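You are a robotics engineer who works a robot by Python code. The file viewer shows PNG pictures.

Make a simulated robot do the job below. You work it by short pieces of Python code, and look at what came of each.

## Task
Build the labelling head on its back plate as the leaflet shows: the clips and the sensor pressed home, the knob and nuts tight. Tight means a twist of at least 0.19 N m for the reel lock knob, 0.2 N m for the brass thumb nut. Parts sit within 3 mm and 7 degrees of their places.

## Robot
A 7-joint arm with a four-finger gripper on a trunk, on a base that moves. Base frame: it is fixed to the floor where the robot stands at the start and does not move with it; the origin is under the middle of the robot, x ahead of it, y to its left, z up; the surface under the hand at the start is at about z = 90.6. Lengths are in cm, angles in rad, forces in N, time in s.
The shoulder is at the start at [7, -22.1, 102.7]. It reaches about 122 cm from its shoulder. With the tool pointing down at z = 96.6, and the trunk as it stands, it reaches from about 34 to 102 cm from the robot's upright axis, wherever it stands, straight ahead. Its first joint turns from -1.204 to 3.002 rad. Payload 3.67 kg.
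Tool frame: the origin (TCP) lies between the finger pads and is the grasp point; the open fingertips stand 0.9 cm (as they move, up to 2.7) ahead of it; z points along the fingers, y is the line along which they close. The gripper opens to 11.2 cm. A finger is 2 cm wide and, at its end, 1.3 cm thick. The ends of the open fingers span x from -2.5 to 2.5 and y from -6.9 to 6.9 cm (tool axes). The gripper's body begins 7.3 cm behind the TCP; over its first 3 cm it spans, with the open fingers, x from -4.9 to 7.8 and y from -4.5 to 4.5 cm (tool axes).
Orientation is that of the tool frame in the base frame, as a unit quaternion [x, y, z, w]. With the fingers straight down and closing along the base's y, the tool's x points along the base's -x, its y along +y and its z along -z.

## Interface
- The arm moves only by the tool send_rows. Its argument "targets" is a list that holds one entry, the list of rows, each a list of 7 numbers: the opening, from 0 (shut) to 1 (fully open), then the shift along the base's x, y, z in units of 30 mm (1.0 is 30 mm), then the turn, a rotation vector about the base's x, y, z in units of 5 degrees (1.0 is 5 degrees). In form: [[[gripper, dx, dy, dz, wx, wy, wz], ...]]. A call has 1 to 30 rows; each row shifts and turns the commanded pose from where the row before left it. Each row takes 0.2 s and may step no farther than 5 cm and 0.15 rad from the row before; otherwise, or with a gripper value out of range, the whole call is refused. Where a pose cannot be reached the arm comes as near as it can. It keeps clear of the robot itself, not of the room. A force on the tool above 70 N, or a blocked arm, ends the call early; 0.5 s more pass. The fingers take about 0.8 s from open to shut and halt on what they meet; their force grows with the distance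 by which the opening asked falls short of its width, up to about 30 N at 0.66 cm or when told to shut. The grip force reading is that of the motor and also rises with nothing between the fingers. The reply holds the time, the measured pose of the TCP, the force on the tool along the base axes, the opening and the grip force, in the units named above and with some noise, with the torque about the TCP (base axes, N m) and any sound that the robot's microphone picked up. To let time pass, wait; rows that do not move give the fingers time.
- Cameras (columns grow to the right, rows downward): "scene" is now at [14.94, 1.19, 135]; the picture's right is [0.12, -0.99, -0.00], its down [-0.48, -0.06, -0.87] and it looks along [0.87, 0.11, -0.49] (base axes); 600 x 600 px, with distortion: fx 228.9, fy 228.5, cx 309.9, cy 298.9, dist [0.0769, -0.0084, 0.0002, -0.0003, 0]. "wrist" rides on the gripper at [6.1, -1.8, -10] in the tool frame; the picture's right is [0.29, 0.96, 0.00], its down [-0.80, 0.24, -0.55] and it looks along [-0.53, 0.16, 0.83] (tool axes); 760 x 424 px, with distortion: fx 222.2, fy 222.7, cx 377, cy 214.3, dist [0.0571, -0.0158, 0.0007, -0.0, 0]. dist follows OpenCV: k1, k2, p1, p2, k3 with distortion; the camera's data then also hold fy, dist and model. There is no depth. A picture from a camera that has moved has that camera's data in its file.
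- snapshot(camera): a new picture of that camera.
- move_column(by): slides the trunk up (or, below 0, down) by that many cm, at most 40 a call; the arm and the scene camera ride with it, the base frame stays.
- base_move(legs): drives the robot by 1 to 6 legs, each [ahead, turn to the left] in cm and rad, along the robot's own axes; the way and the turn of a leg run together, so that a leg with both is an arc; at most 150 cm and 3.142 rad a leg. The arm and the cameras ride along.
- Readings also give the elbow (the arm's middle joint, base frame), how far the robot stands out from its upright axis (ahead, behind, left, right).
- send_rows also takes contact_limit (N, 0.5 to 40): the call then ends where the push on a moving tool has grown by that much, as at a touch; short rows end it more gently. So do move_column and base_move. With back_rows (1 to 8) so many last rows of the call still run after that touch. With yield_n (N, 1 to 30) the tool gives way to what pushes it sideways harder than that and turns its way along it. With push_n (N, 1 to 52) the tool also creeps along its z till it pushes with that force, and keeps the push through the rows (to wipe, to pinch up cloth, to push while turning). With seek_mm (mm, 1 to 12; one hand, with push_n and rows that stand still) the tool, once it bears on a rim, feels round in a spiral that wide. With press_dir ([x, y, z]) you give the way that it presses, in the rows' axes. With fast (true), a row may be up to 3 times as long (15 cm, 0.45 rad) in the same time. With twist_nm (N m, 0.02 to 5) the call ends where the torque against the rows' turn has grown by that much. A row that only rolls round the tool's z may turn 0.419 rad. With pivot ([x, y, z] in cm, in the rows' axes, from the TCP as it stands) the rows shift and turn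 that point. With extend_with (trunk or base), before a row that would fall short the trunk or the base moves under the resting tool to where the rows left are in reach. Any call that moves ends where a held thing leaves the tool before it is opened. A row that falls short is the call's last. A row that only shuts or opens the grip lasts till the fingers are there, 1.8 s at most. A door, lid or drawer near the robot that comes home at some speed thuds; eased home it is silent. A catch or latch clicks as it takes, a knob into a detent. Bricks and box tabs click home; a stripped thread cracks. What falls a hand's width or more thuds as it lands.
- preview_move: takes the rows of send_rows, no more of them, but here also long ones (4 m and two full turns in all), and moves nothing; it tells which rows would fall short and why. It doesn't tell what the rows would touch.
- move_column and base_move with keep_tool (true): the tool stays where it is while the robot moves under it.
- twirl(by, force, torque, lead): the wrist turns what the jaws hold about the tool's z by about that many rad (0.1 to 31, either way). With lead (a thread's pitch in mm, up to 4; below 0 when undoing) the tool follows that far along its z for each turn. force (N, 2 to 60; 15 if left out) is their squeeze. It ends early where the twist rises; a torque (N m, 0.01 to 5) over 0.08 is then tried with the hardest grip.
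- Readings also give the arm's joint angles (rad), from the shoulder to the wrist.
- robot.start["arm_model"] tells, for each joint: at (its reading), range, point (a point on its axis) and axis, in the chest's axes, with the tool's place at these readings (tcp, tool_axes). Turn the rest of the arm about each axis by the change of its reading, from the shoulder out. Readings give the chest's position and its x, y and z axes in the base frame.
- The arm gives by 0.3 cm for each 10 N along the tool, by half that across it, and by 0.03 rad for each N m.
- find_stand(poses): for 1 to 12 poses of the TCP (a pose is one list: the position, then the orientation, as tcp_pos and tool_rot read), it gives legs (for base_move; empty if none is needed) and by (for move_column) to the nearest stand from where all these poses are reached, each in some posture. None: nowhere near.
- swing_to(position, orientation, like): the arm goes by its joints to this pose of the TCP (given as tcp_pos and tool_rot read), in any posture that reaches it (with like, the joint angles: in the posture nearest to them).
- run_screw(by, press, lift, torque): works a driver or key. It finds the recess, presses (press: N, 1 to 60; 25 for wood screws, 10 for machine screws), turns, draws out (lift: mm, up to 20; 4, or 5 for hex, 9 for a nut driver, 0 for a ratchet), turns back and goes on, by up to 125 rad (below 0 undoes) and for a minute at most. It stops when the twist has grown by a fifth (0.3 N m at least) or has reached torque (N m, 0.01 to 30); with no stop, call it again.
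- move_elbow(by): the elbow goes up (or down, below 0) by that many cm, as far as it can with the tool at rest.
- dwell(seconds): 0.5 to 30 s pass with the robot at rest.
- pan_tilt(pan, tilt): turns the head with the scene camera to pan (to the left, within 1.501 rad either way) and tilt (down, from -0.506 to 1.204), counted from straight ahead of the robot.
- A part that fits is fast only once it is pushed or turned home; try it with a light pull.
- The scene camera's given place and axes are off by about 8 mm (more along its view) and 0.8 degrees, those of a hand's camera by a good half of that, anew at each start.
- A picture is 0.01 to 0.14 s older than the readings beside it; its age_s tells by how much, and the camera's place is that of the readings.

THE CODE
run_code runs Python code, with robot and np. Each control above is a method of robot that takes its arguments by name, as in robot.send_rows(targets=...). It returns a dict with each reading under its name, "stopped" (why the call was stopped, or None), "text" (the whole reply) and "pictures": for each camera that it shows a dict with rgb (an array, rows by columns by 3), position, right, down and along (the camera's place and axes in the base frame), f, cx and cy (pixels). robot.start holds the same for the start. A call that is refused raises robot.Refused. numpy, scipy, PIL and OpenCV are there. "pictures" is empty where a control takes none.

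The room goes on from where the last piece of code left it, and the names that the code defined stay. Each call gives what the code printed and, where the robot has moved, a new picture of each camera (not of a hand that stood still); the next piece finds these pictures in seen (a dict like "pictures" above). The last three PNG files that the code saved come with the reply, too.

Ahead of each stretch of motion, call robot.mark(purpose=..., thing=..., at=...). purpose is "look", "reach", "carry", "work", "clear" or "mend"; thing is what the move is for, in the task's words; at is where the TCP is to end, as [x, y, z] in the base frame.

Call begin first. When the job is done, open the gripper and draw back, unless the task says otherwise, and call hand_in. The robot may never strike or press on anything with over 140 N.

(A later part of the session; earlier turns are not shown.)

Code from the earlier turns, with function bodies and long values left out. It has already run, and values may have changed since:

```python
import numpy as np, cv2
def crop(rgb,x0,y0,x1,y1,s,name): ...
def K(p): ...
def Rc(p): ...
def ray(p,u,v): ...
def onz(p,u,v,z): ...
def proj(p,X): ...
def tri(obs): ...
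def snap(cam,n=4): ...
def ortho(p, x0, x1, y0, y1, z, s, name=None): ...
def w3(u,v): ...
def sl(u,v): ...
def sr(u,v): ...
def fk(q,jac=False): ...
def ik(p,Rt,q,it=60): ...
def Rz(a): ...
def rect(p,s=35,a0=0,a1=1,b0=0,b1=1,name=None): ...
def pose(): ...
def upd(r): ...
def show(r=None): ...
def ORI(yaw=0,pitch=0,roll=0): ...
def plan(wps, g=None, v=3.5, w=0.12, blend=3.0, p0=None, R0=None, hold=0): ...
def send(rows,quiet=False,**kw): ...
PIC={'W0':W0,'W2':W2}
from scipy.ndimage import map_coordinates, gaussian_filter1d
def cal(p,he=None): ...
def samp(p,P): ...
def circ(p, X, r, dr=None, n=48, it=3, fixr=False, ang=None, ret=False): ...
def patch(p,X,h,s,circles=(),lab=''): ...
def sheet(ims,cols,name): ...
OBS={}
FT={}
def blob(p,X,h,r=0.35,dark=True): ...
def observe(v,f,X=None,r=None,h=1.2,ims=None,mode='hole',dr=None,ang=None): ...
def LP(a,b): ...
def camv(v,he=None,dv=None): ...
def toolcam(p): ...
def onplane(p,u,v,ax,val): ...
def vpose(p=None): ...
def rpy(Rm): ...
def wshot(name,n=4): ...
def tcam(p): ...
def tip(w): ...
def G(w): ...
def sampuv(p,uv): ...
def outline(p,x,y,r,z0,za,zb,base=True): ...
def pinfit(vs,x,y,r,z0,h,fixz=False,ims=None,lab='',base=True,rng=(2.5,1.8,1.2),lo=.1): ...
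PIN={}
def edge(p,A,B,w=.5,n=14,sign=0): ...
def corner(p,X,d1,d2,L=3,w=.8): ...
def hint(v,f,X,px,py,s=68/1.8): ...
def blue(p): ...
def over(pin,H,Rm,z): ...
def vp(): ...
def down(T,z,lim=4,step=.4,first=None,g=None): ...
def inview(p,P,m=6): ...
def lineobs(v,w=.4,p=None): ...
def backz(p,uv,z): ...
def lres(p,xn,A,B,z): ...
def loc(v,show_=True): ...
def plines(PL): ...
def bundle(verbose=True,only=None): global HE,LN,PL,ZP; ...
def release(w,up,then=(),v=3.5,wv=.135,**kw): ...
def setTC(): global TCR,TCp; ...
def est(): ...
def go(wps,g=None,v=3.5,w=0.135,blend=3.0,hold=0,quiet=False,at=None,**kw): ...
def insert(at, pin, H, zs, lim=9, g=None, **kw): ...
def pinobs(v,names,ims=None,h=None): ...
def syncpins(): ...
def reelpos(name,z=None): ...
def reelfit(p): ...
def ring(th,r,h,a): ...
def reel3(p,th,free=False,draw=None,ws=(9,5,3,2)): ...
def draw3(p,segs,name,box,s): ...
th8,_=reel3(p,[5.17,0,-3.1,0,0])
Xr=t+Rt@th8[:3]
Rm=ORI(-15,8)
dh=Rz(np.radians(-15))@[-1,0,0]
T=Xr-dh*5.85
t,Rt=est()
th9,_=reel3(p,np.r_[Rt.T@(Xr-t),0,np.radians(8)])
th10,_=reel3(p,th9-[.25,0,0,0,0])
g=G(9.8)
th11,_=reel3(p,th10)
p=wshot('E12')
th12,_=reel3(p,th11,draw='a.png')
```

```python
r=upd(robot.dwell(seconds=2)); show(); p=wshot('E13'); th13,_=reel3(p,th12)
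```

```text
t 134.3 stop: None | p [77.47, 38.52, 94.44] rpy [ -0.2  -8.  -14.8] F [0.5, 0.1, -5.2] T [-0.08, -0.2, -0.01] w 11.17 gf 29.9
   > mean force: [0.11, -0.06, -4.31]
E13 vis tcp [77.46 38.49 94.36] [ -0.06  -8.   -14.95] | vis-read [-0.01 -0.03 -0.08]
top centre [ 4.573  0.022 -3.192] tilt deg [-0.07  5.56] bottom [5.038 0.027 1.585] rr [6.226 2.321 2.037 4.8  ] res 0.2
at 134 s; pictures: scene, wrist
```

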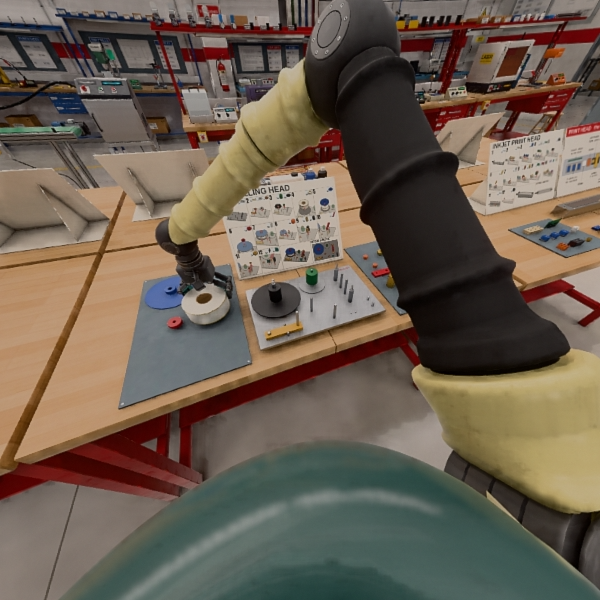

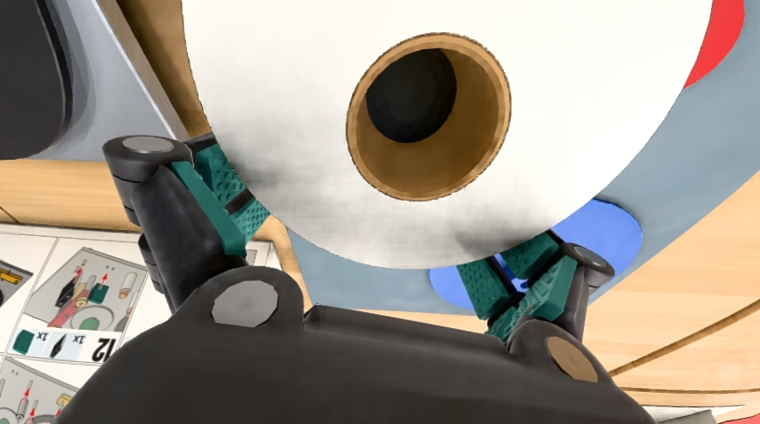

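```python
Rm=ORI(-15,5.56); H=np.array([5.038,.027,1.585]); T=over(PIN['spindle'],H,Rm,0); dz=-(Rm@H)[2]; print(T,dz); t,Rt=est()
go([(np.r_[t[:2],103+dz],Rm),(np.r_[T[:2],103.2+dz],Rm),(np.r_[T[:2],99.4+dz],Rm)],v=2.0,blend=1.5,hold=1)
p=wshot('E14'); th14,_=reel3(p,th13); t,Rt=vpose(p); t=t.copy(); t[2]=est()[0][2]
tc=tcam(p); Hb=ring(th14,0,4.8,np.zeros(1))[0][0]; print('bottom',t+Rt@Hb,'top',t+Rt@th14[:3])
C,rr,res=circ(p,blob(p,FT['spindle'][0],.5,.32,False),.3,dr=.12); print('spindle top seen at',C,rr)
crop(p['rgb'],330,20,530,220,5,'a.png')
```

```text
[72.72449014 17.80849274  0.        ] 2.0656651518965385
t 138.7 stop: None | p [72.82, 17.69, 101.46] rpy [  0.3  -5.4 -15.1] F [0.3, 0.1, -4.9] T [-0.02, -0.19, 0.0] w 11.17 gf 30.1
   > joints allow a turn about the tool's z of: [2.793, -4.363]
E14 vis tcp [ 72.69  17.72 101.51] [  0.3   -5.26 -15.18] | vis-read [-0.13  0.03  0.05]
top centre [ 4.572  0.025 -3.189] tilt deg [-0.11  5.49] bottom [5.031 0.034 1.589] rr [6.226 2.321 2.037 4.8  ] res 0.23
bottom [68.21699449 19.04752647 99.44562633] top [ 68.23137271  19.00491946 104.24541569]
spindle top seen at [ 68.08294525  19.13369404 101.66420975] 0.3014424814951584
at 139 s; pictures: scene, wrist, a.png
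```

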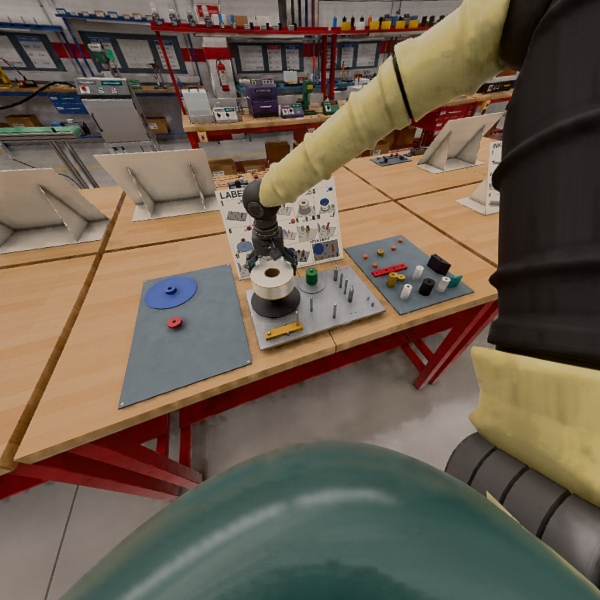

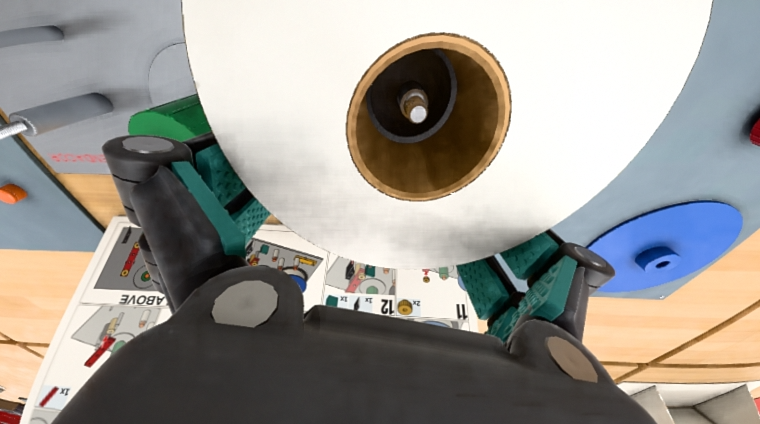

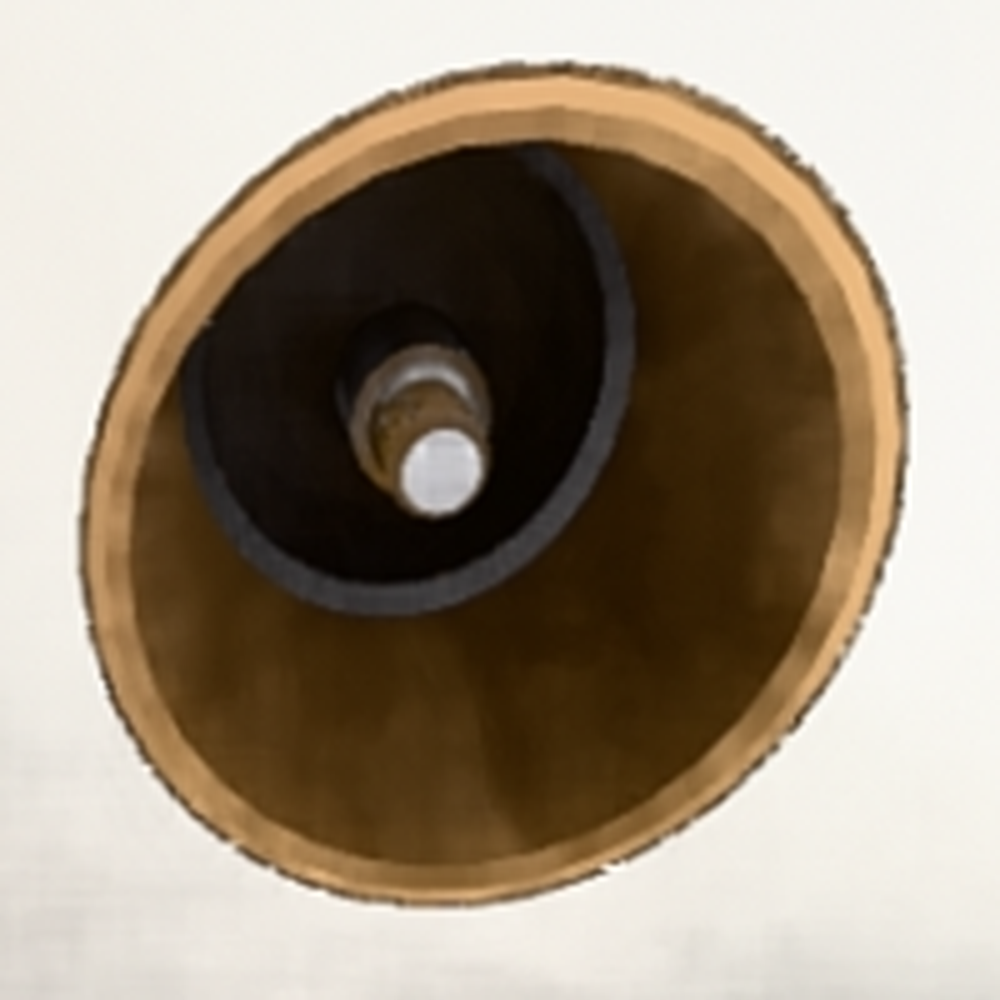

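```python
hb=circ(p,[C[0],C[1],98.62],1.88,dr=.12,ang=(-95,95)); print(hb)
tgt=(np.array(C[:2])+hb[0][:2])/2; t,Rt=vpose(p); t[2]=est()[0][2]
r=insert((t,Rt),tgt,Hb,[(98.0,.2),(94.2,.4),(93.5,.2)],lim=6)
p=wshot('E15'); th15,_=reel3(p,th14)
```

```text
(array([68.06254006, 19.09884819, 98.62      ]), np.float64(1.957008020172802), np.float64(0.004178312204832002))
corr [-0.144  0.069] under 99.45
t 140.9 stop: stopped in row 8: the force on the tool changed by as much as was asked; the commanded pose now lies on the row's line, as far along as the tool got | p [72.6, 17.83, 100.64] rpy [  0.3  -5.4 -15.1] F [1.6, 0.4, -3.4] T [-0.07, -0.24, -0.02] w 11.17 gf 30.1
   > joints allow a turn about the tool's z of: [2.793, -4.363]
   > stopped in row 8: the force on the tool changed by as much as was asked; the commanded pose now lies on the row's line, as far along as the tool got
underside now [67.88 19.11 98.65]
E15 vis tcp [ 72.53  17.78 100.74] [  0.2   -5.27 -15.07] | vis-read [-0.07 -0.05  0.1 ]
top centre [ 4.572  0.025 -3.191] tilt deg [-0.08  5.57] bottom [5.038 0.031 1.586] rr [6.226 2.321 2.037 4.8  ] res 0.2
at 141 s; pictures: scene, wrist
```

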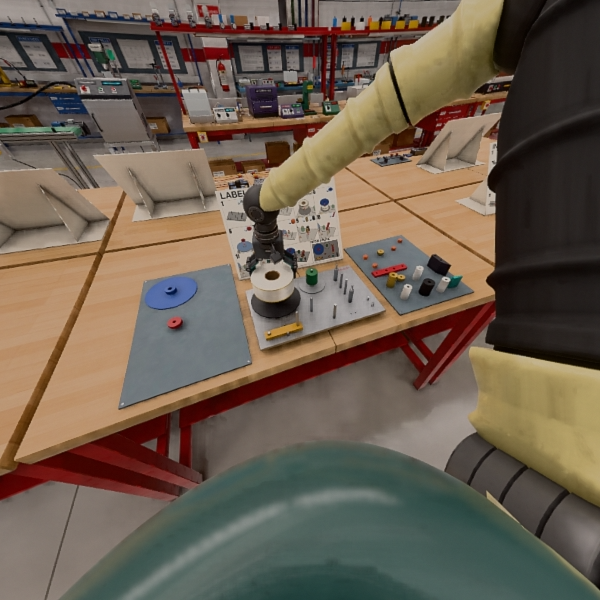

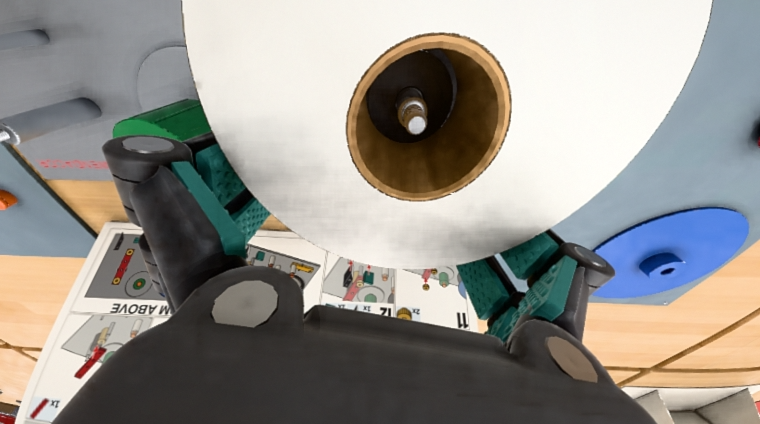

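```python
for nm,th in(('E14',th14),('E15',th15)):
    q=cal(PIC[nm]); t,Rt=PIC[nm]['tcp'],PIC[nm]['Rt']; Hb=ring(th,0,4.8,np.zeros(1))[0][0]
    C,rr,res=circ(q,blob(q,FT['spindle'][0],.5,.32,False),.3,dr=.12); hb=circ(q,[C[0],C[1],98.62],1.95,dr=.1,ang=(-130,-30))
    print(nm,'bottom',(t+Rt@Hb).round(3),'top',(t+Rt@th[:3]).round(3),'spindle',C.round(3),'hub',hb[0].round(3),round(hb[1],3))
crop(PIC['E15']['rgb'],330,20,530,220,5,'a.png')
```

```text
E14 bottom [68.011 19.037 99.463] top [ 68.021  18.999 104.262] spindle [ 68.083  19.134 101.664] hub [68.097 19.067 98.62 ] 1.911
E15 bottom [67.839 19.082 98.702] top [ 67.857  19.052 103.502] spindle [ 68.094  19.065 101.664] hub [68.079 18.688 98.62 ] 1.619
at 141 s; pictures: a.png
```

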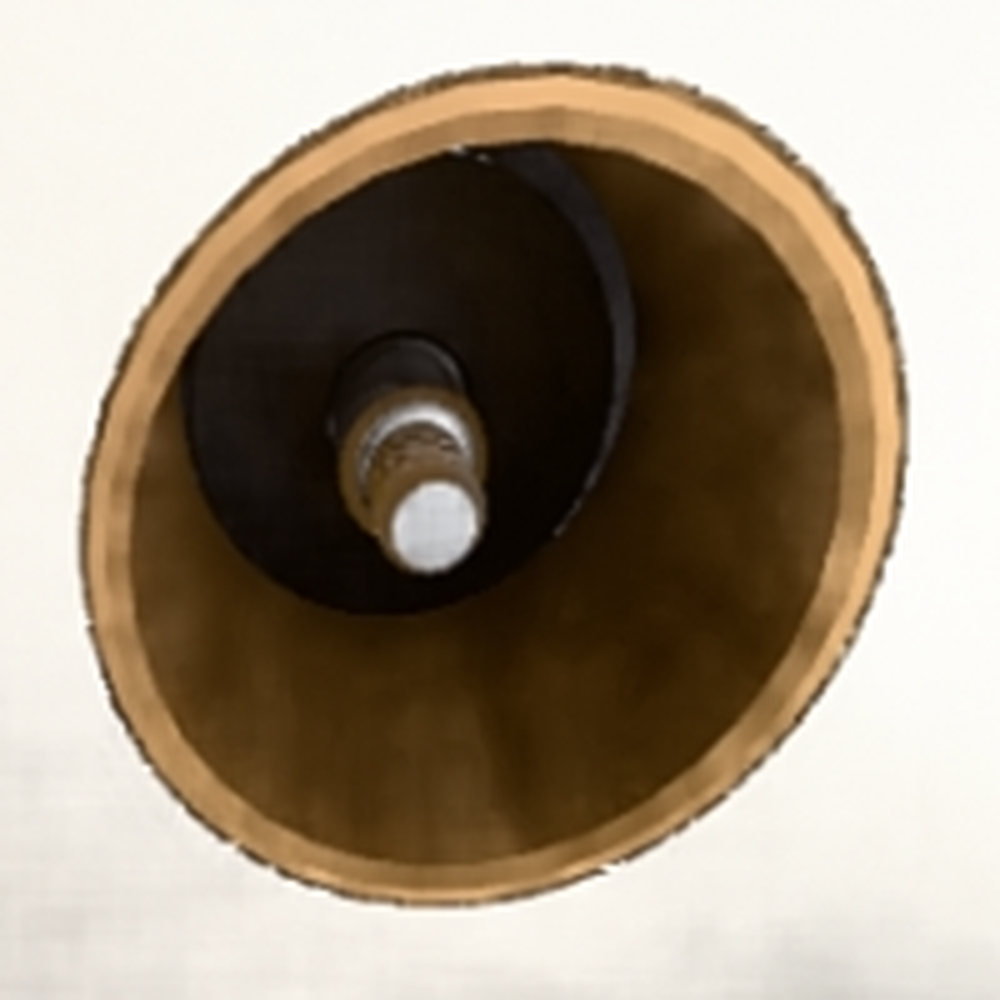

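```python
r=insert((t,Rt),[68.08,19.05],Hb,[(98.0,.2),(94.2,.4),(93.5,.2)],lim=6)
p=wshot('E16'); th16,_=reel3(p,th15)
```

```text
corr [ 0.241 -0.032] under 98.7
t 145.4 stop: stopped in row 19: the force on the tool changed by as much as was asked; the commanded pose now lies on the row's line, as far along as the tool got | p [72.72, 17.77, 95.8] rpy [  0.1  -5.3 -15.1] F [-0.9, -0.2, -3.4] T [-0.06, -0.14, 0.0] w 11.17 gf 30.1
   > joints allow a turn about the tool's z of: [2.793, -4.363]
   > stopped in row 19: the force on the tool changed by as much as was asked; the commanded pose now lies on the row's line, as far along as the tool got
underside now [68.04 19.05 93.76]
E16 vis tcp [72.74 17.72 95.81] [  0.14  -5.37 -15.2 ] | vis-read [ 0.02 -0.05  0.01]
top centre [ 4.576  0.023 -3.19 ] tilt deg [-0.09  5.51] bottom [5.036 0.031 1.588] rr [6.226 2.321 2.037 4.8  ] res 0.2
at 145 s; pictures: scene, wrist
```

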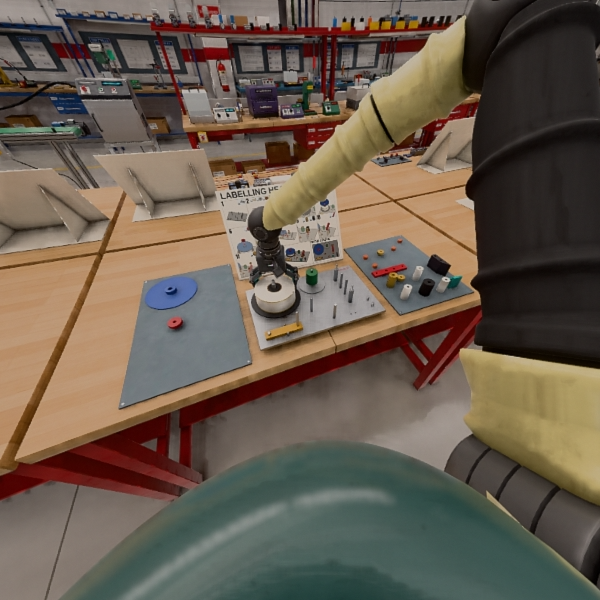

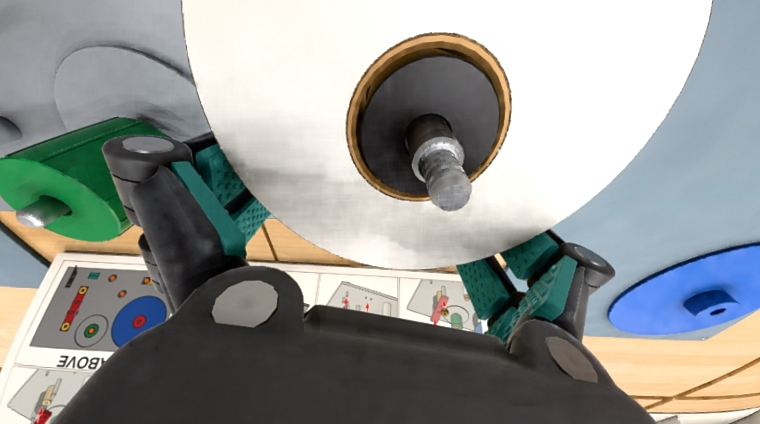

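```python
robot.mark(purpose='clear',thing='label reel',at=[74,17.4,105])
send([[1,0,0,0,0,0,0]],quiet=True)
t,Rt=est(); X=FT['blue'][0]; Rm=ORI(0); dh=Rz(np.radians(-15))@[-1,0,0]
go([(t-dh*1.0+[0,0,.2],Rt,1),(t-dh*1.2+[0,0,5],Rt,1)],v=2,blend=.5,quiet=True)
robot.mark(purpose='reach',thing='blue outer flange',at=[X[0],X[1],93.8])
t,Rt=est()
go([(t+[1,2,5],Rt,1),([80,42,104],Rm,G(6)),([X[0],X[1],99.5],Rm,G(4.8)),([X[0],X[1],97.5],Rm,G(4.8))],blend=2)
p=wshot('F1'); C,rr,res=observe('F1','blue'); print(C,rr,circ(p,C,1.65),circ(p,[C[0],C[1],91.0],8,dr=.4,ang=(100,260)))
S=snap('scene',4); crop(S['rgb'],235,255,335,345,9,'a.png')
```

```text
t 150.8 stop: None | p [86.55, 51.35, 97.5] rpy [0.1 0.1 0.1] F [-0.3, 0.4, -0.3] T [-0.01, 0.0, 0.01] w 4.79 gf 0.0
   > joints allow a turn about the tool's z of: [2.269, -4.014]
F1 vis tcp [86.53 51.33 97.47] [0.03 0.11 0.19] | vis-read [-0.02 -0.02 -0.03]
[86.74436039 51.22369441 92.47779229] 0.6626769820364379 (array([86.70047573, 51.21470297, 92.47779229]), np.float64(1.6217039963026032), np.float64(0.009657347881606881)) (array([86.76188327, 51.24118693, 91.        ]), np.float64(7.935950495560955), np.float64(0.007994823383113303))
at 151 s; pictures: scene, wrist, a.png
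```

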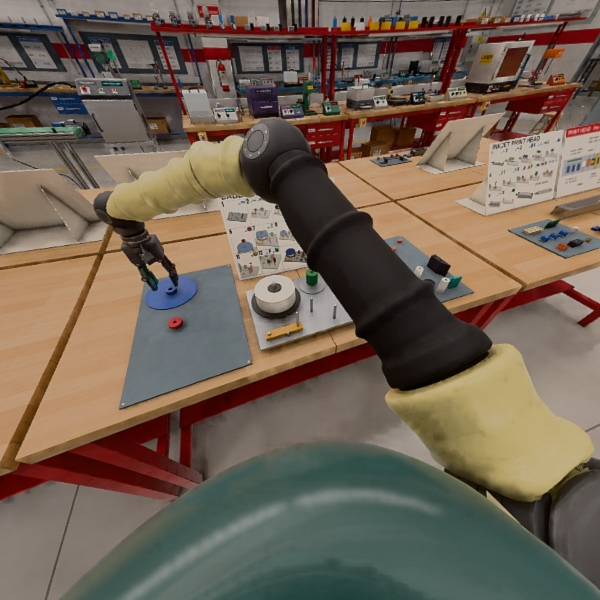

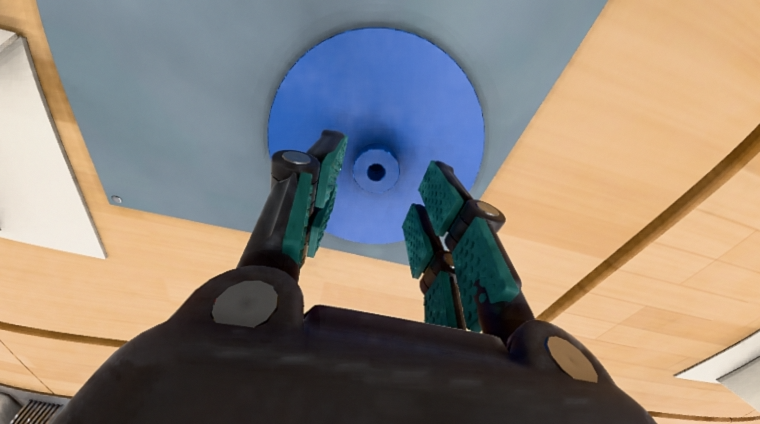

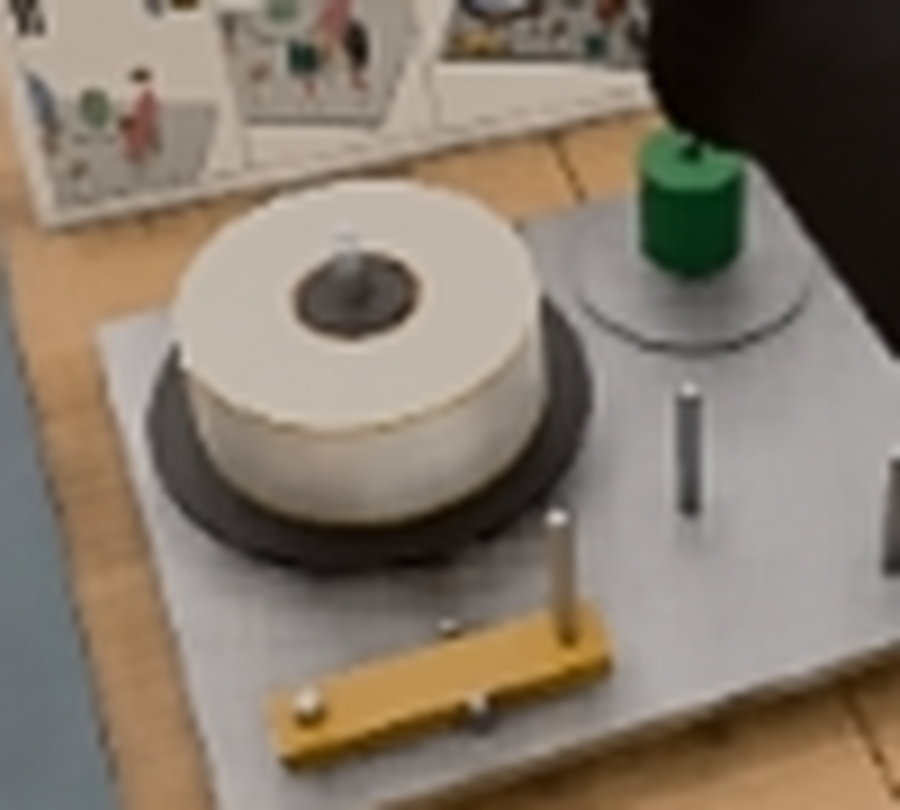

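```python
r=go([([86.74,51.22,93.87],Rm)],v=1.5,contact_limit=4)
assert not r['stopped']
send([[0,0,0,0,0,0,0]]); p=wshot('F2'); zt=est()[0][2]-92.48; Hc=circ(tcam(p),[0,0,zt],.66); print(Hc,circ(tcam(p),[0,0,zt+1.48],7.95,dr=.4,ang=(-70,70)))
robot.mark(purpose='carry',thing='blue outer flange',at=[68.05,19.1,101.9])
H=[Hc[0][0],Hc[0][1],zt+1.82]; T=over(PIN['spindle'],H,Rm,102.3+H[2]); t,Rt=est()
go([(t+[-1,0,4],Rm),([75,42,105.5],Rm),(T+[0,3,1.6],Rm),(T+[0,0,1.3],Rm),(T,Rm)],blend=2,hold=1)
p=wshot('F3'); ims=[]; pinobs('F3','postB rB',ims); observe('F3','take',h=.4,mode='bright',ims=ims,dr=.12); at=loc('F3'); Hc=circ(tcam(p),[0,0,zt],.66); print(Hc,circ(tcam(p),[0,0,zt+1.48],7.95,dr=.4,ang=(-70,70))); sheet(ims,4,'a.png')
```

```text
t 152.8 stop: None | p [86.77, 51.11, 93.93] rpy [-0.1 -0.1 -0.2] F [0.2, -0.4, -0.1] T [0.03, -0.02, 0.0] w 4.79 gf 0.1
   > joints allow a turn about the tool's z of: [2.269, -4.014]
t 153.8 stop: None | p [86.72, 51.21, 93.92] rpy [-0.1 -0.1 -0.2] F [1.2, -0.9, -0.1] T [0.08, -0.07, -0.05] w 3.14 gf 30.0
   > mean force: [-0.01, -0.15, 0.84]
   > joints allow a turn about the tool's z of: [2.269, -4.014]
F2 vis tcp [86.66 51.23 93.99] [ 0.02 -0.22 -0.04] | vis-read [-0.06  0.02  0.07]
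(array([-0.02948568, -0.01312805,  1.47644885]), np.float64(0.6761156489000479), np.float64(0.006589470443238599)) (array([-0.05057854,  0.00506799,  2.95644885]), np.float64(7.972727926822332), np.float64(0.004799825535247049))
t 157.2 stop: None | p [68.15, 19.05, 105.42] rpy [-0.1 -0.  -0.2] F [0.5, 1.4, -1.3] T [0.0, 0.0, -0.01] w 3.14 gf 29.6
   > joints allow a turn about the tool's z of: [2.967, -4.189]
F3 vis tcp [ 68.12  19.07 105.55] [-0.04 -0.15 -0.18] | vis-read [-0.03  0.02  0.13]
   F3 postB [70.541 -3.336  0.689] 0.13 
   F3 rB [66.331 -3.34   0.397] 0.13 
F3 loc [ 68.083  19.016 105.485] [-0.05 -0.15 -0.17] dv [-0.04 -0.05 -0.07] sd [0.028 0.018 0.017] {'pl': (13, -0.03), 'pb': (37, -0.1), 'pr': (19, 0.09)}
(array([-0.02604261, -0.01866201,  1.47644885]), np.float64(0.6786488664409792), np.float64(0.006321003109573564)) (array([-4.13261278e-02,  2.22620749e-03,  2.95644885e+00]), np.float64(8.002247127692298), np.float64(0.0038802905171331226))
at 157 s; pictures: scene, wrist, a.png
```

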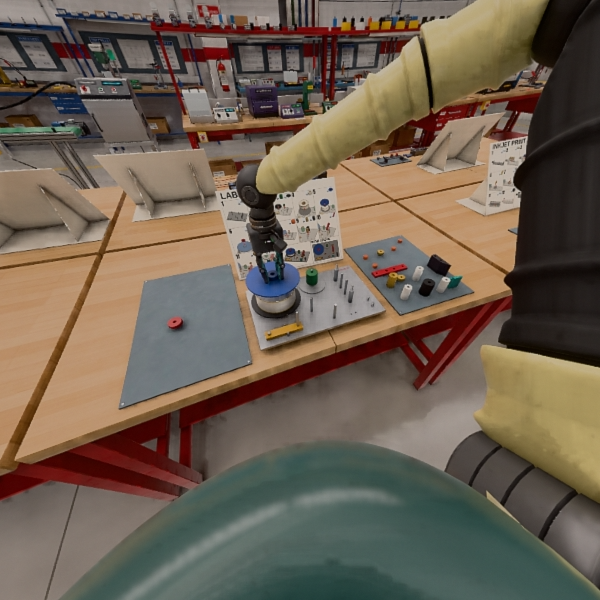

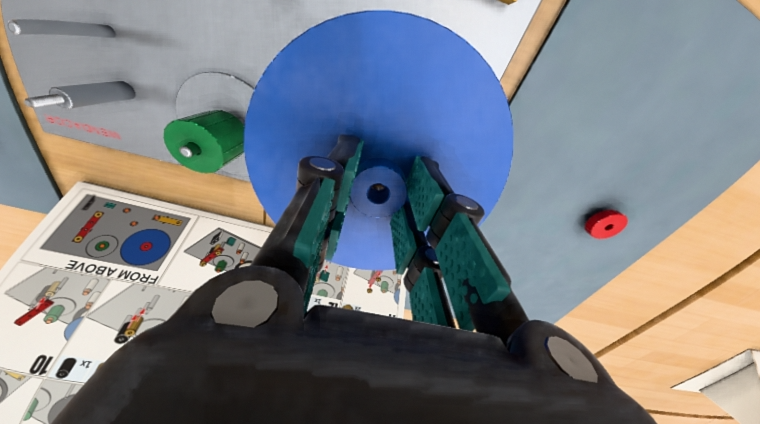

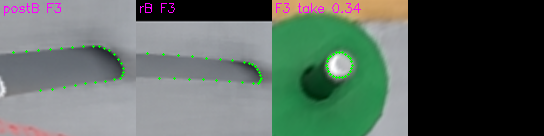

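```python
H=[-.035,-.005,zt+1.82]
r=insert(at,PIN['spindle'],H,[(100.3,.5),(99.4,.2),(99.0,.4),(98.55,.2)])
p=wshot('F4'); ims=[]; pinobs('F4','postB rB',ims); observe('F4','take',h=.4,mode='bright',ims=ims,dr=.12); observe('F4','spindle',r=.3,h=.4,mode='bright',ims=ims,dr=.12); at=loc('F4'); sheet(ims,4,'a.png')
crop(PIC['F3']['rgb'],570,195,640,250,10,'b.png'); crop(p['rgb'],330,140,430,240,7,'c.png')
```

```text
corr [-0.091  0.085] under 102.19
t 160.5 stop: None | p [67.94, 19.09, 101.99] rpy [-0.1 -0.1 -0.2] F [-0.3, -0.6, 0.5] T [0.01, 0.02, 0.03] w 3.14 gf 29.6
   > joints allow a turn about the tool's z of: [2.967, -4.189]
underside now [68.04 19.14 98.66]
F4 vis tcp [ 68.03  19.19 101.93] [-0.01 -0.27 -0.18] | vis-read [ 0.09  0.1  -0.06]
   F4 postB [70.482 -3.206  0.687] 0.14 
   F4 rB [66.282 -3.199  0.395] 0.19 
F4 loc [ 68.021  19.109 101.947] [-0.03 -0.27 -0.17] dv [-0.01 -0.08  0.02] sd [0.019 0.014 0.015] {'pl': (15, 0.06), 'pb': (24, 0.17)}
at 161 s; pictures: scene, wrist, a.png, b.png, c.png
```

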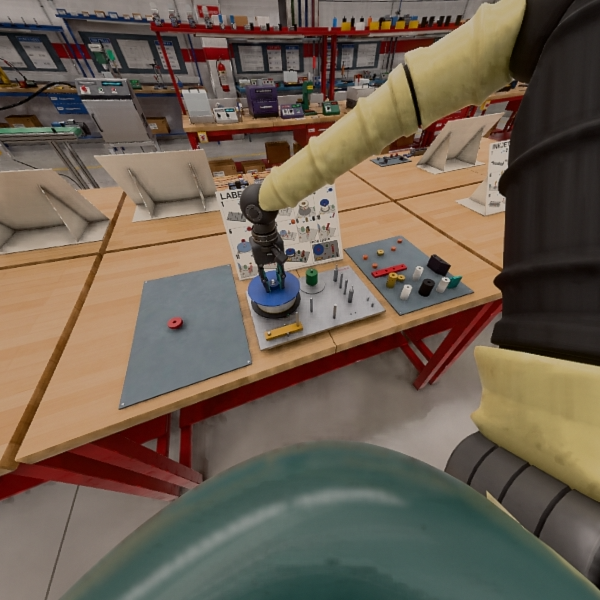

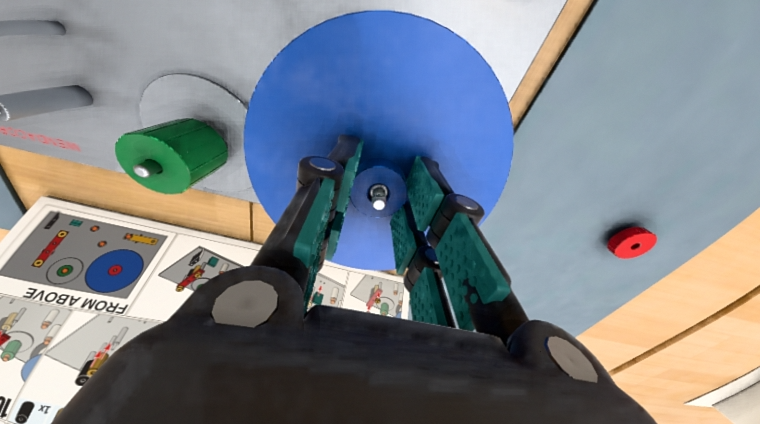

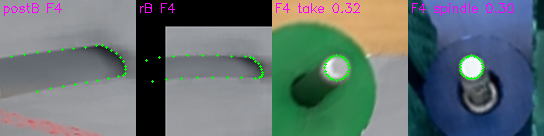

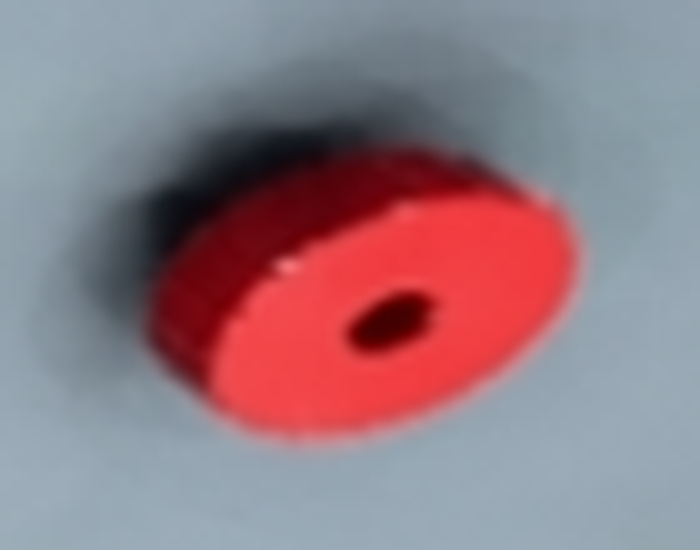

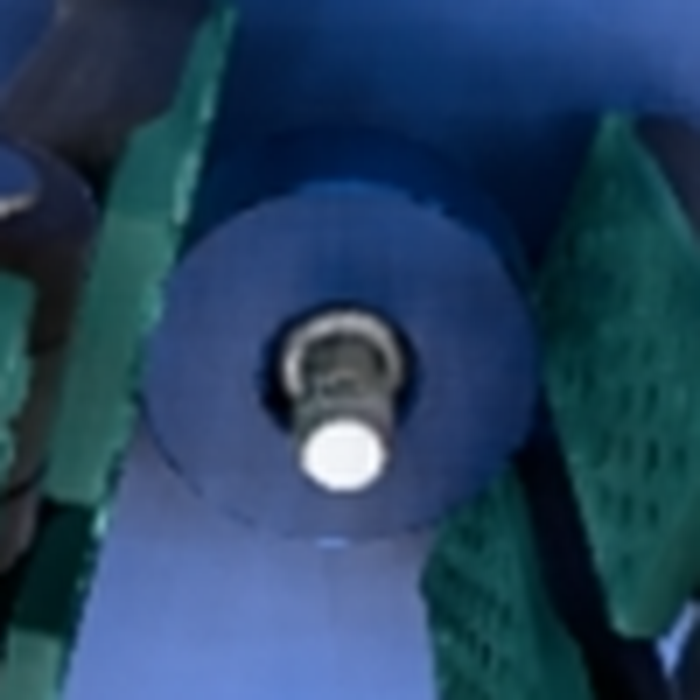

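```python
q=camv('C4'); zs=np.linspace(99.6,101.9,231); c=q['position']; d=(c[:2]-PIN['spindle'][:2]); d/=np.linalg.norm(d)
pr=np.mean([samp(q,np.c_[np.tile(PIN['spindle'][:2]+.39*(Rz(a)[:2,:2]@d),(231,1)),zs]).mean(1) for a in(-.4,0,.4)],0)
sp=np.abs(np.fft.rfft((pr[30:190]-gaussian_filter1d(pr,12)[30:190])*np.hanning(160),4096)); fr=np.fft.rfftfreq(4096,.01); k=fr>3; print('pitch cm',1/fr[k][sp[k].argmax()])
crop(PIC['C4']['rgb'],650,215,750,285,10,'b.png')
robot.mark(purpose='clear',thing='blue outer flange',at=[68,19.1,106])
send([[G(4.6),0,0,0,0,0,0]],quiet=True)
t,Rt=est(); X=FT['knob'][0]; Rm=ORI(100)
robot.mark(purpose='reach',thing='reel lock knob',at=[X[0],X[1],93.8])
go([(t+[0,0,4],Rt,G(4.6)),([69.5,38,105],ORI(55),G(5.4)),([X[0],X[1],99.5],Rm,G(5.4)),([X[0],X[1],97],Rm,G(5.4))],blend=2)
p=wshot('K1'); C,rr,res=observe('K1','knob'); print(C,rr,circ(p,C,1.9)); print(tri([(camv(v),*OBS[v,f]) for v,f in OBS if f=='knob']))
crop(p['rgb'],320,110,440,230,6,'a.png')
```

```text
pitch cm 0.12641975308641976
t 165.0 stop: None | p [70.57, 49.49, 97.1] rpy [1.000e-01 1.000e-01 1.001e+02] F [-0.4, 0.0, 0.1] T [0.03, 0.01, 0.03] w 5.36 gf 0.1
   > joints allow a turn about the tool's z of: [3.665, -2.618]
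K1 vis tcp [70.44 49.42 97.02] [-4.000e-02 -0.000e+00  9.988e+01] | vis-read [-0.13 -0.07 -0.08]
[70.54164497 49.54985436 92.50221646] 0.47307847900968863 (array([70.56031228, 49.56931406, 92.50221646]), np.float64(1.881543016090268), np.float64(0.018079930596620386))
(array([70.62712216, 49.46253364, 92.50871607]), [array([ 0.7, -0.4]), array([0.2, 0. ]), array([-0.1, -1. ]), array([-0.6, -1.5])])
at 165 s; pictures: scene, wrist, b.png, a.png
```

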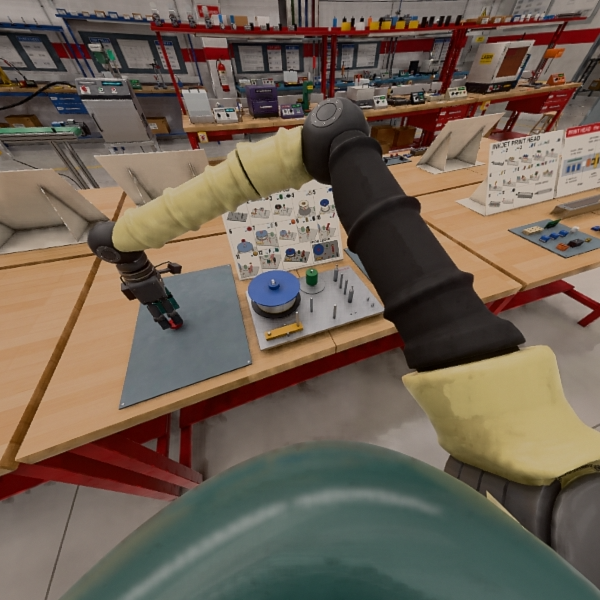

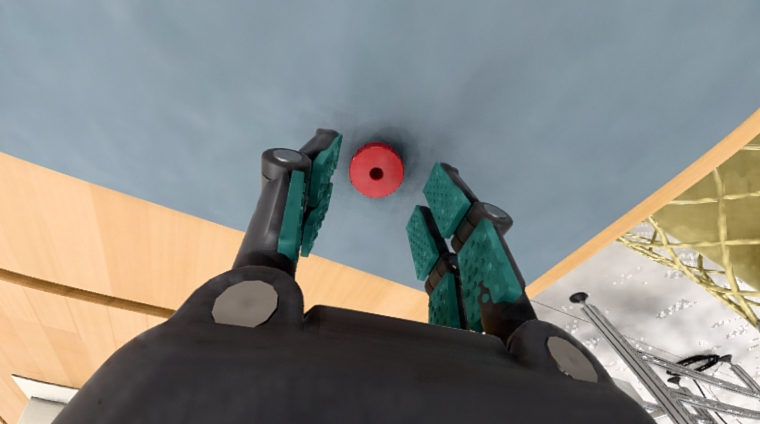

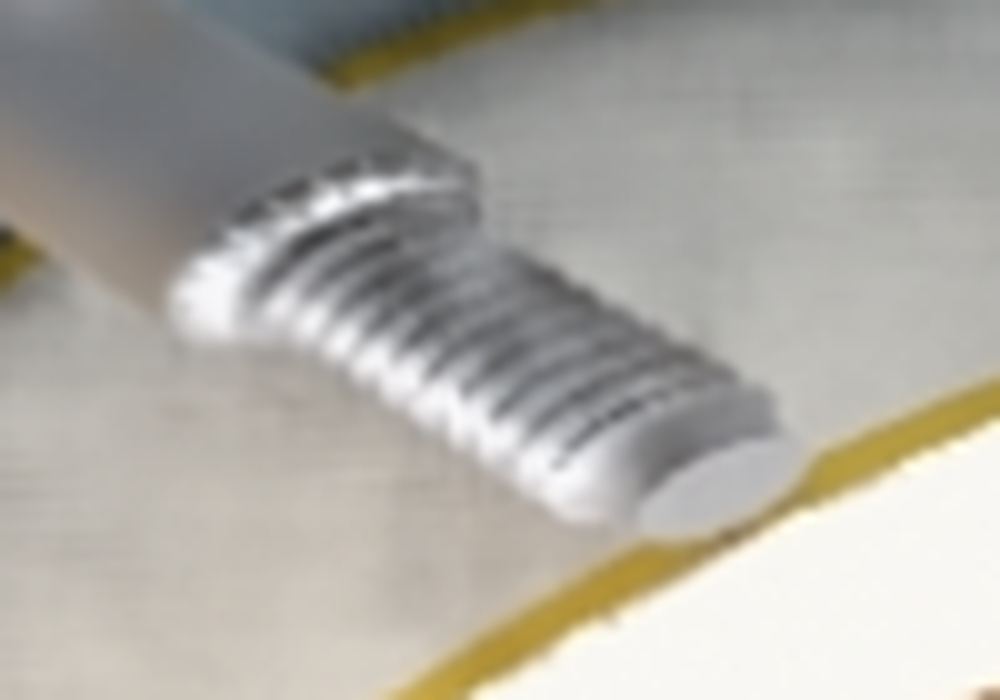

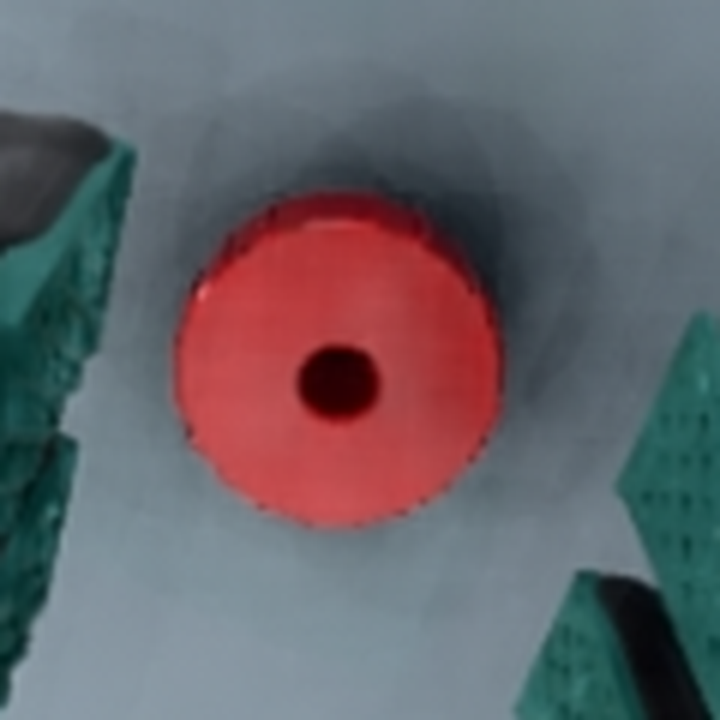

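```python
at=(PIC['K1']['tcp'],PIC['K1']['Rt'])
r=go([([C[0],C[1],93.8],Rm)],v=1.5,contact_limit=4,at=at)
assert not r['stopped']
send([[0,0,0,0,0,0,0]]); p=wshot('K2'); zt=est()[0][2]-92.5; Hc=circ(tcam(p),[0,0,zt],.47); print(Hc,circ(tcam(p),[0,0,zt],1.88,dr=.25))
robot.mark(purpose='carry',thing='reel lock knob',at=[68.05,19.1,104.6])
H=[Hc[0][0],Hc[0][1],zt+1.83]; T=over(FT['spindle'][0],H,Rm,102.3+H[2]); t,Rt=est()
go([(t+[0,0,6],Rm),([69.5,36,106.5],Rm),(T+[0,0,1.5],Rm),(T,Rm)],blend=2,hold=1)
p=wshot('K3'); at=loc('K3'); Hc=circ(tcam(p),[0,0,zt],.47); print(Hc); crop(p['rgb'],320,120,440,240,6,'a.png')
```

```text
t 166.6 stop: None | p [70.85, 49.65, 93.85] rpy [  0.1   0.1 100. ] F [0.3, 0.6, -0.4] T [-0.01, 0.03, 0.02] w 5.36 gf 0.0
   > joints allow a turn about the tool's z of: [3.84, -2.618]
t 167.3 stop: None | p [70.87, 49.63, 93.89] rpy [  0.    0.  100.3] F [0.5, -0.3, 1.5] T [-0.01, 0.02, -0.02] w 3.52 gf 29.7
   > mean force: [-0.14, 0.31, 0.35]
   > joints allow a turn about the tool's z of: [3.84, -2.618]
K2 vis tcp [70.83 49.43 93.76] [ 5.0000e-02 -1.0000e-02  1.0045e+02] | vis-read [-0.04 -0.2  -0.13]
(array([-0.03881217, -0.01654339,  1.32598008]), np.float64(0.47602080556508913), np.float64(0.00756473544317357)) (array([-0.01109945, -0.02815512,  1.32598008]), np.float64(1.874616359881218), np.float64(0.025939938393631512))
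t 170.3 stop: None | p [67.78, 19.09, 105.6] rpy [  0.    0.2 100. ] F [0.1, 1.0, 0.1] T [-0.01, 0.01, 0.01] w 3.52 gf 30.3
   > joints allow a turn about the tool's z of: [4.712, -2.443]
K3 vis tcp [ 67.83  19.03 105.46] [-6.000e-02  1.500e-01  9.995e+01] | vis-read [ 0.05 -0.06 -0.14]
K3 loc [ 67.892  19.029 105.489] [-8.000e-02  1.300e-01  9.998e+01] dv [0.06 0.   0.03] sd [0.022 0.07  0.022] {'pf': (46, 0.02), 'pb': (8, 0.02)}
(array([-0.03506305, -0.00999186,  1.32598008]), np.float64(0.48374417304666273), np.float64(0.006597157781821933))
at 170 s; pictures: scene, wrist, a.png
```

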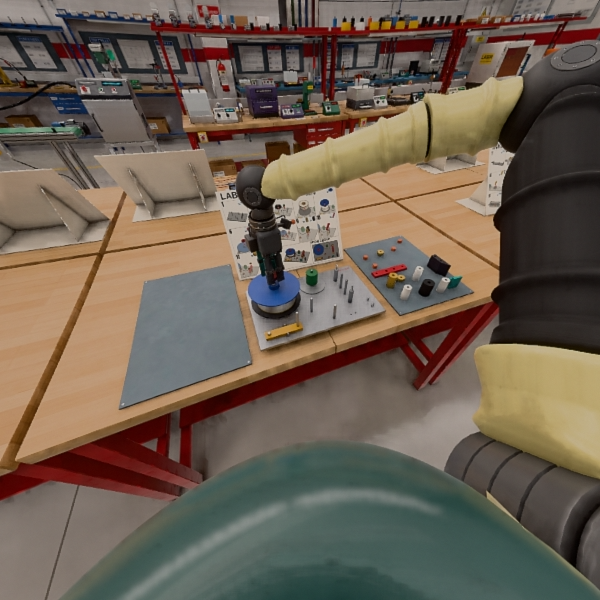

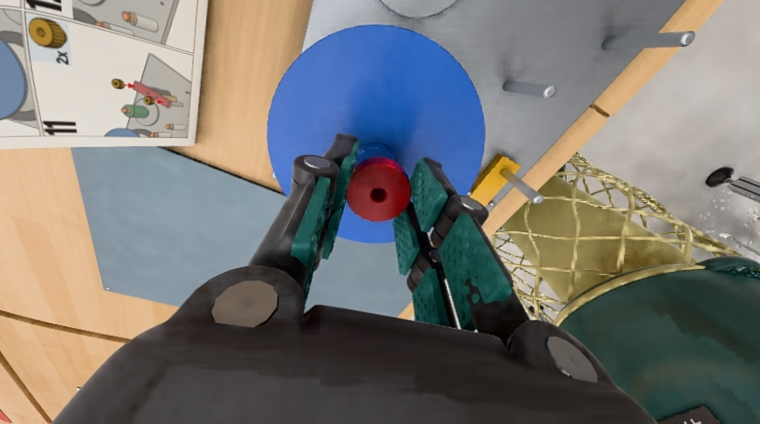

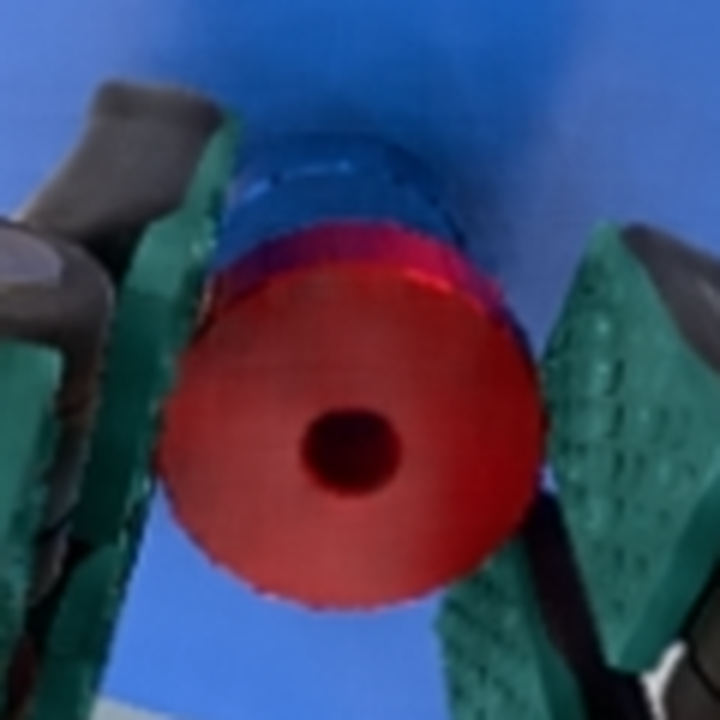

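```python
ims=[]; pinobs('K3','g1 g2',ims); at=loc('K3'); observe('K3','dancer',[55.07,15.7,99.3],.3,h=.7,mode='bright',ims=ims,dr=.12); sheet(ims,4,'a.png')
H=[-.03,-.012,zt+1.83]
r=insert(at,FT['spindle'][0],H,[(101.9,.25),(100.6,.12)],lim=5)
p=wshot('K4'); pinobs('K4','g1 g2',ims); t,Rt=loc('K4'); print(t+Rt@H); crop(p['rgb'],320,120,440,240,6,'b.png')
```

```text
K3 g1 [59.671  9.974  0.395] 0.11 
   K3 g2 [54.669  4.45   0.396] 0.09 
K3 loc [ 67.899  18.959 105.476] [-6.0e-02  1.4e-01  1.0e+02] dv [ 0.07 -0.07  0.01] sd [0.022 0.025 0.021] {'pf': (48, 0.07), 'pb': (8, -0.03)}
corr [0.141 0.111] under 102.32
t 173.5 stop: stopped in row 13: the force on the tool changed by as much as was asked; the commanded pose now lies on the row's line, as far along as the tool got | p [68.17, 19.17, 104.34] rpy [  0.3   0.2 100. ] F [-1.6, -2.1, 1.6] T [-0.03, 0.14, 0.0] w 3.52 gf 29.4
   > joints allow a turn about the tool's z of: [4.712, -2.443]
   > stopped in row 13: the force on the tool changed by as much as was asked; the commanded pose now lies on the row's line, as far along as the tool got
underside now [ 68.09  19.13 101.1 ]
K4 vis tcp [ 67.99  19.06 104.18] [9.000e-02 2.900e-01 9.989e+01] | vis-read [-0.18 -0.11 -0.16]
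   K4 g1 [59.68   9.877  0.396] 0.15 
   K4 g2 [54.653  4.346  0.394] 0.16 
K4 loc [ 68.009  19.084 104.193] [ 0.11  0.24 99.95] dv [0.01 0.02 0.01] sd [0.021 0.024 0.02 ] {'pf': (54, 0.17), 'pb': (6, -0.0)}
[ 68.01164395  19.10194802 101.03662697]
at 174 s; pictures: scene, wrist, a.png, b.png
```

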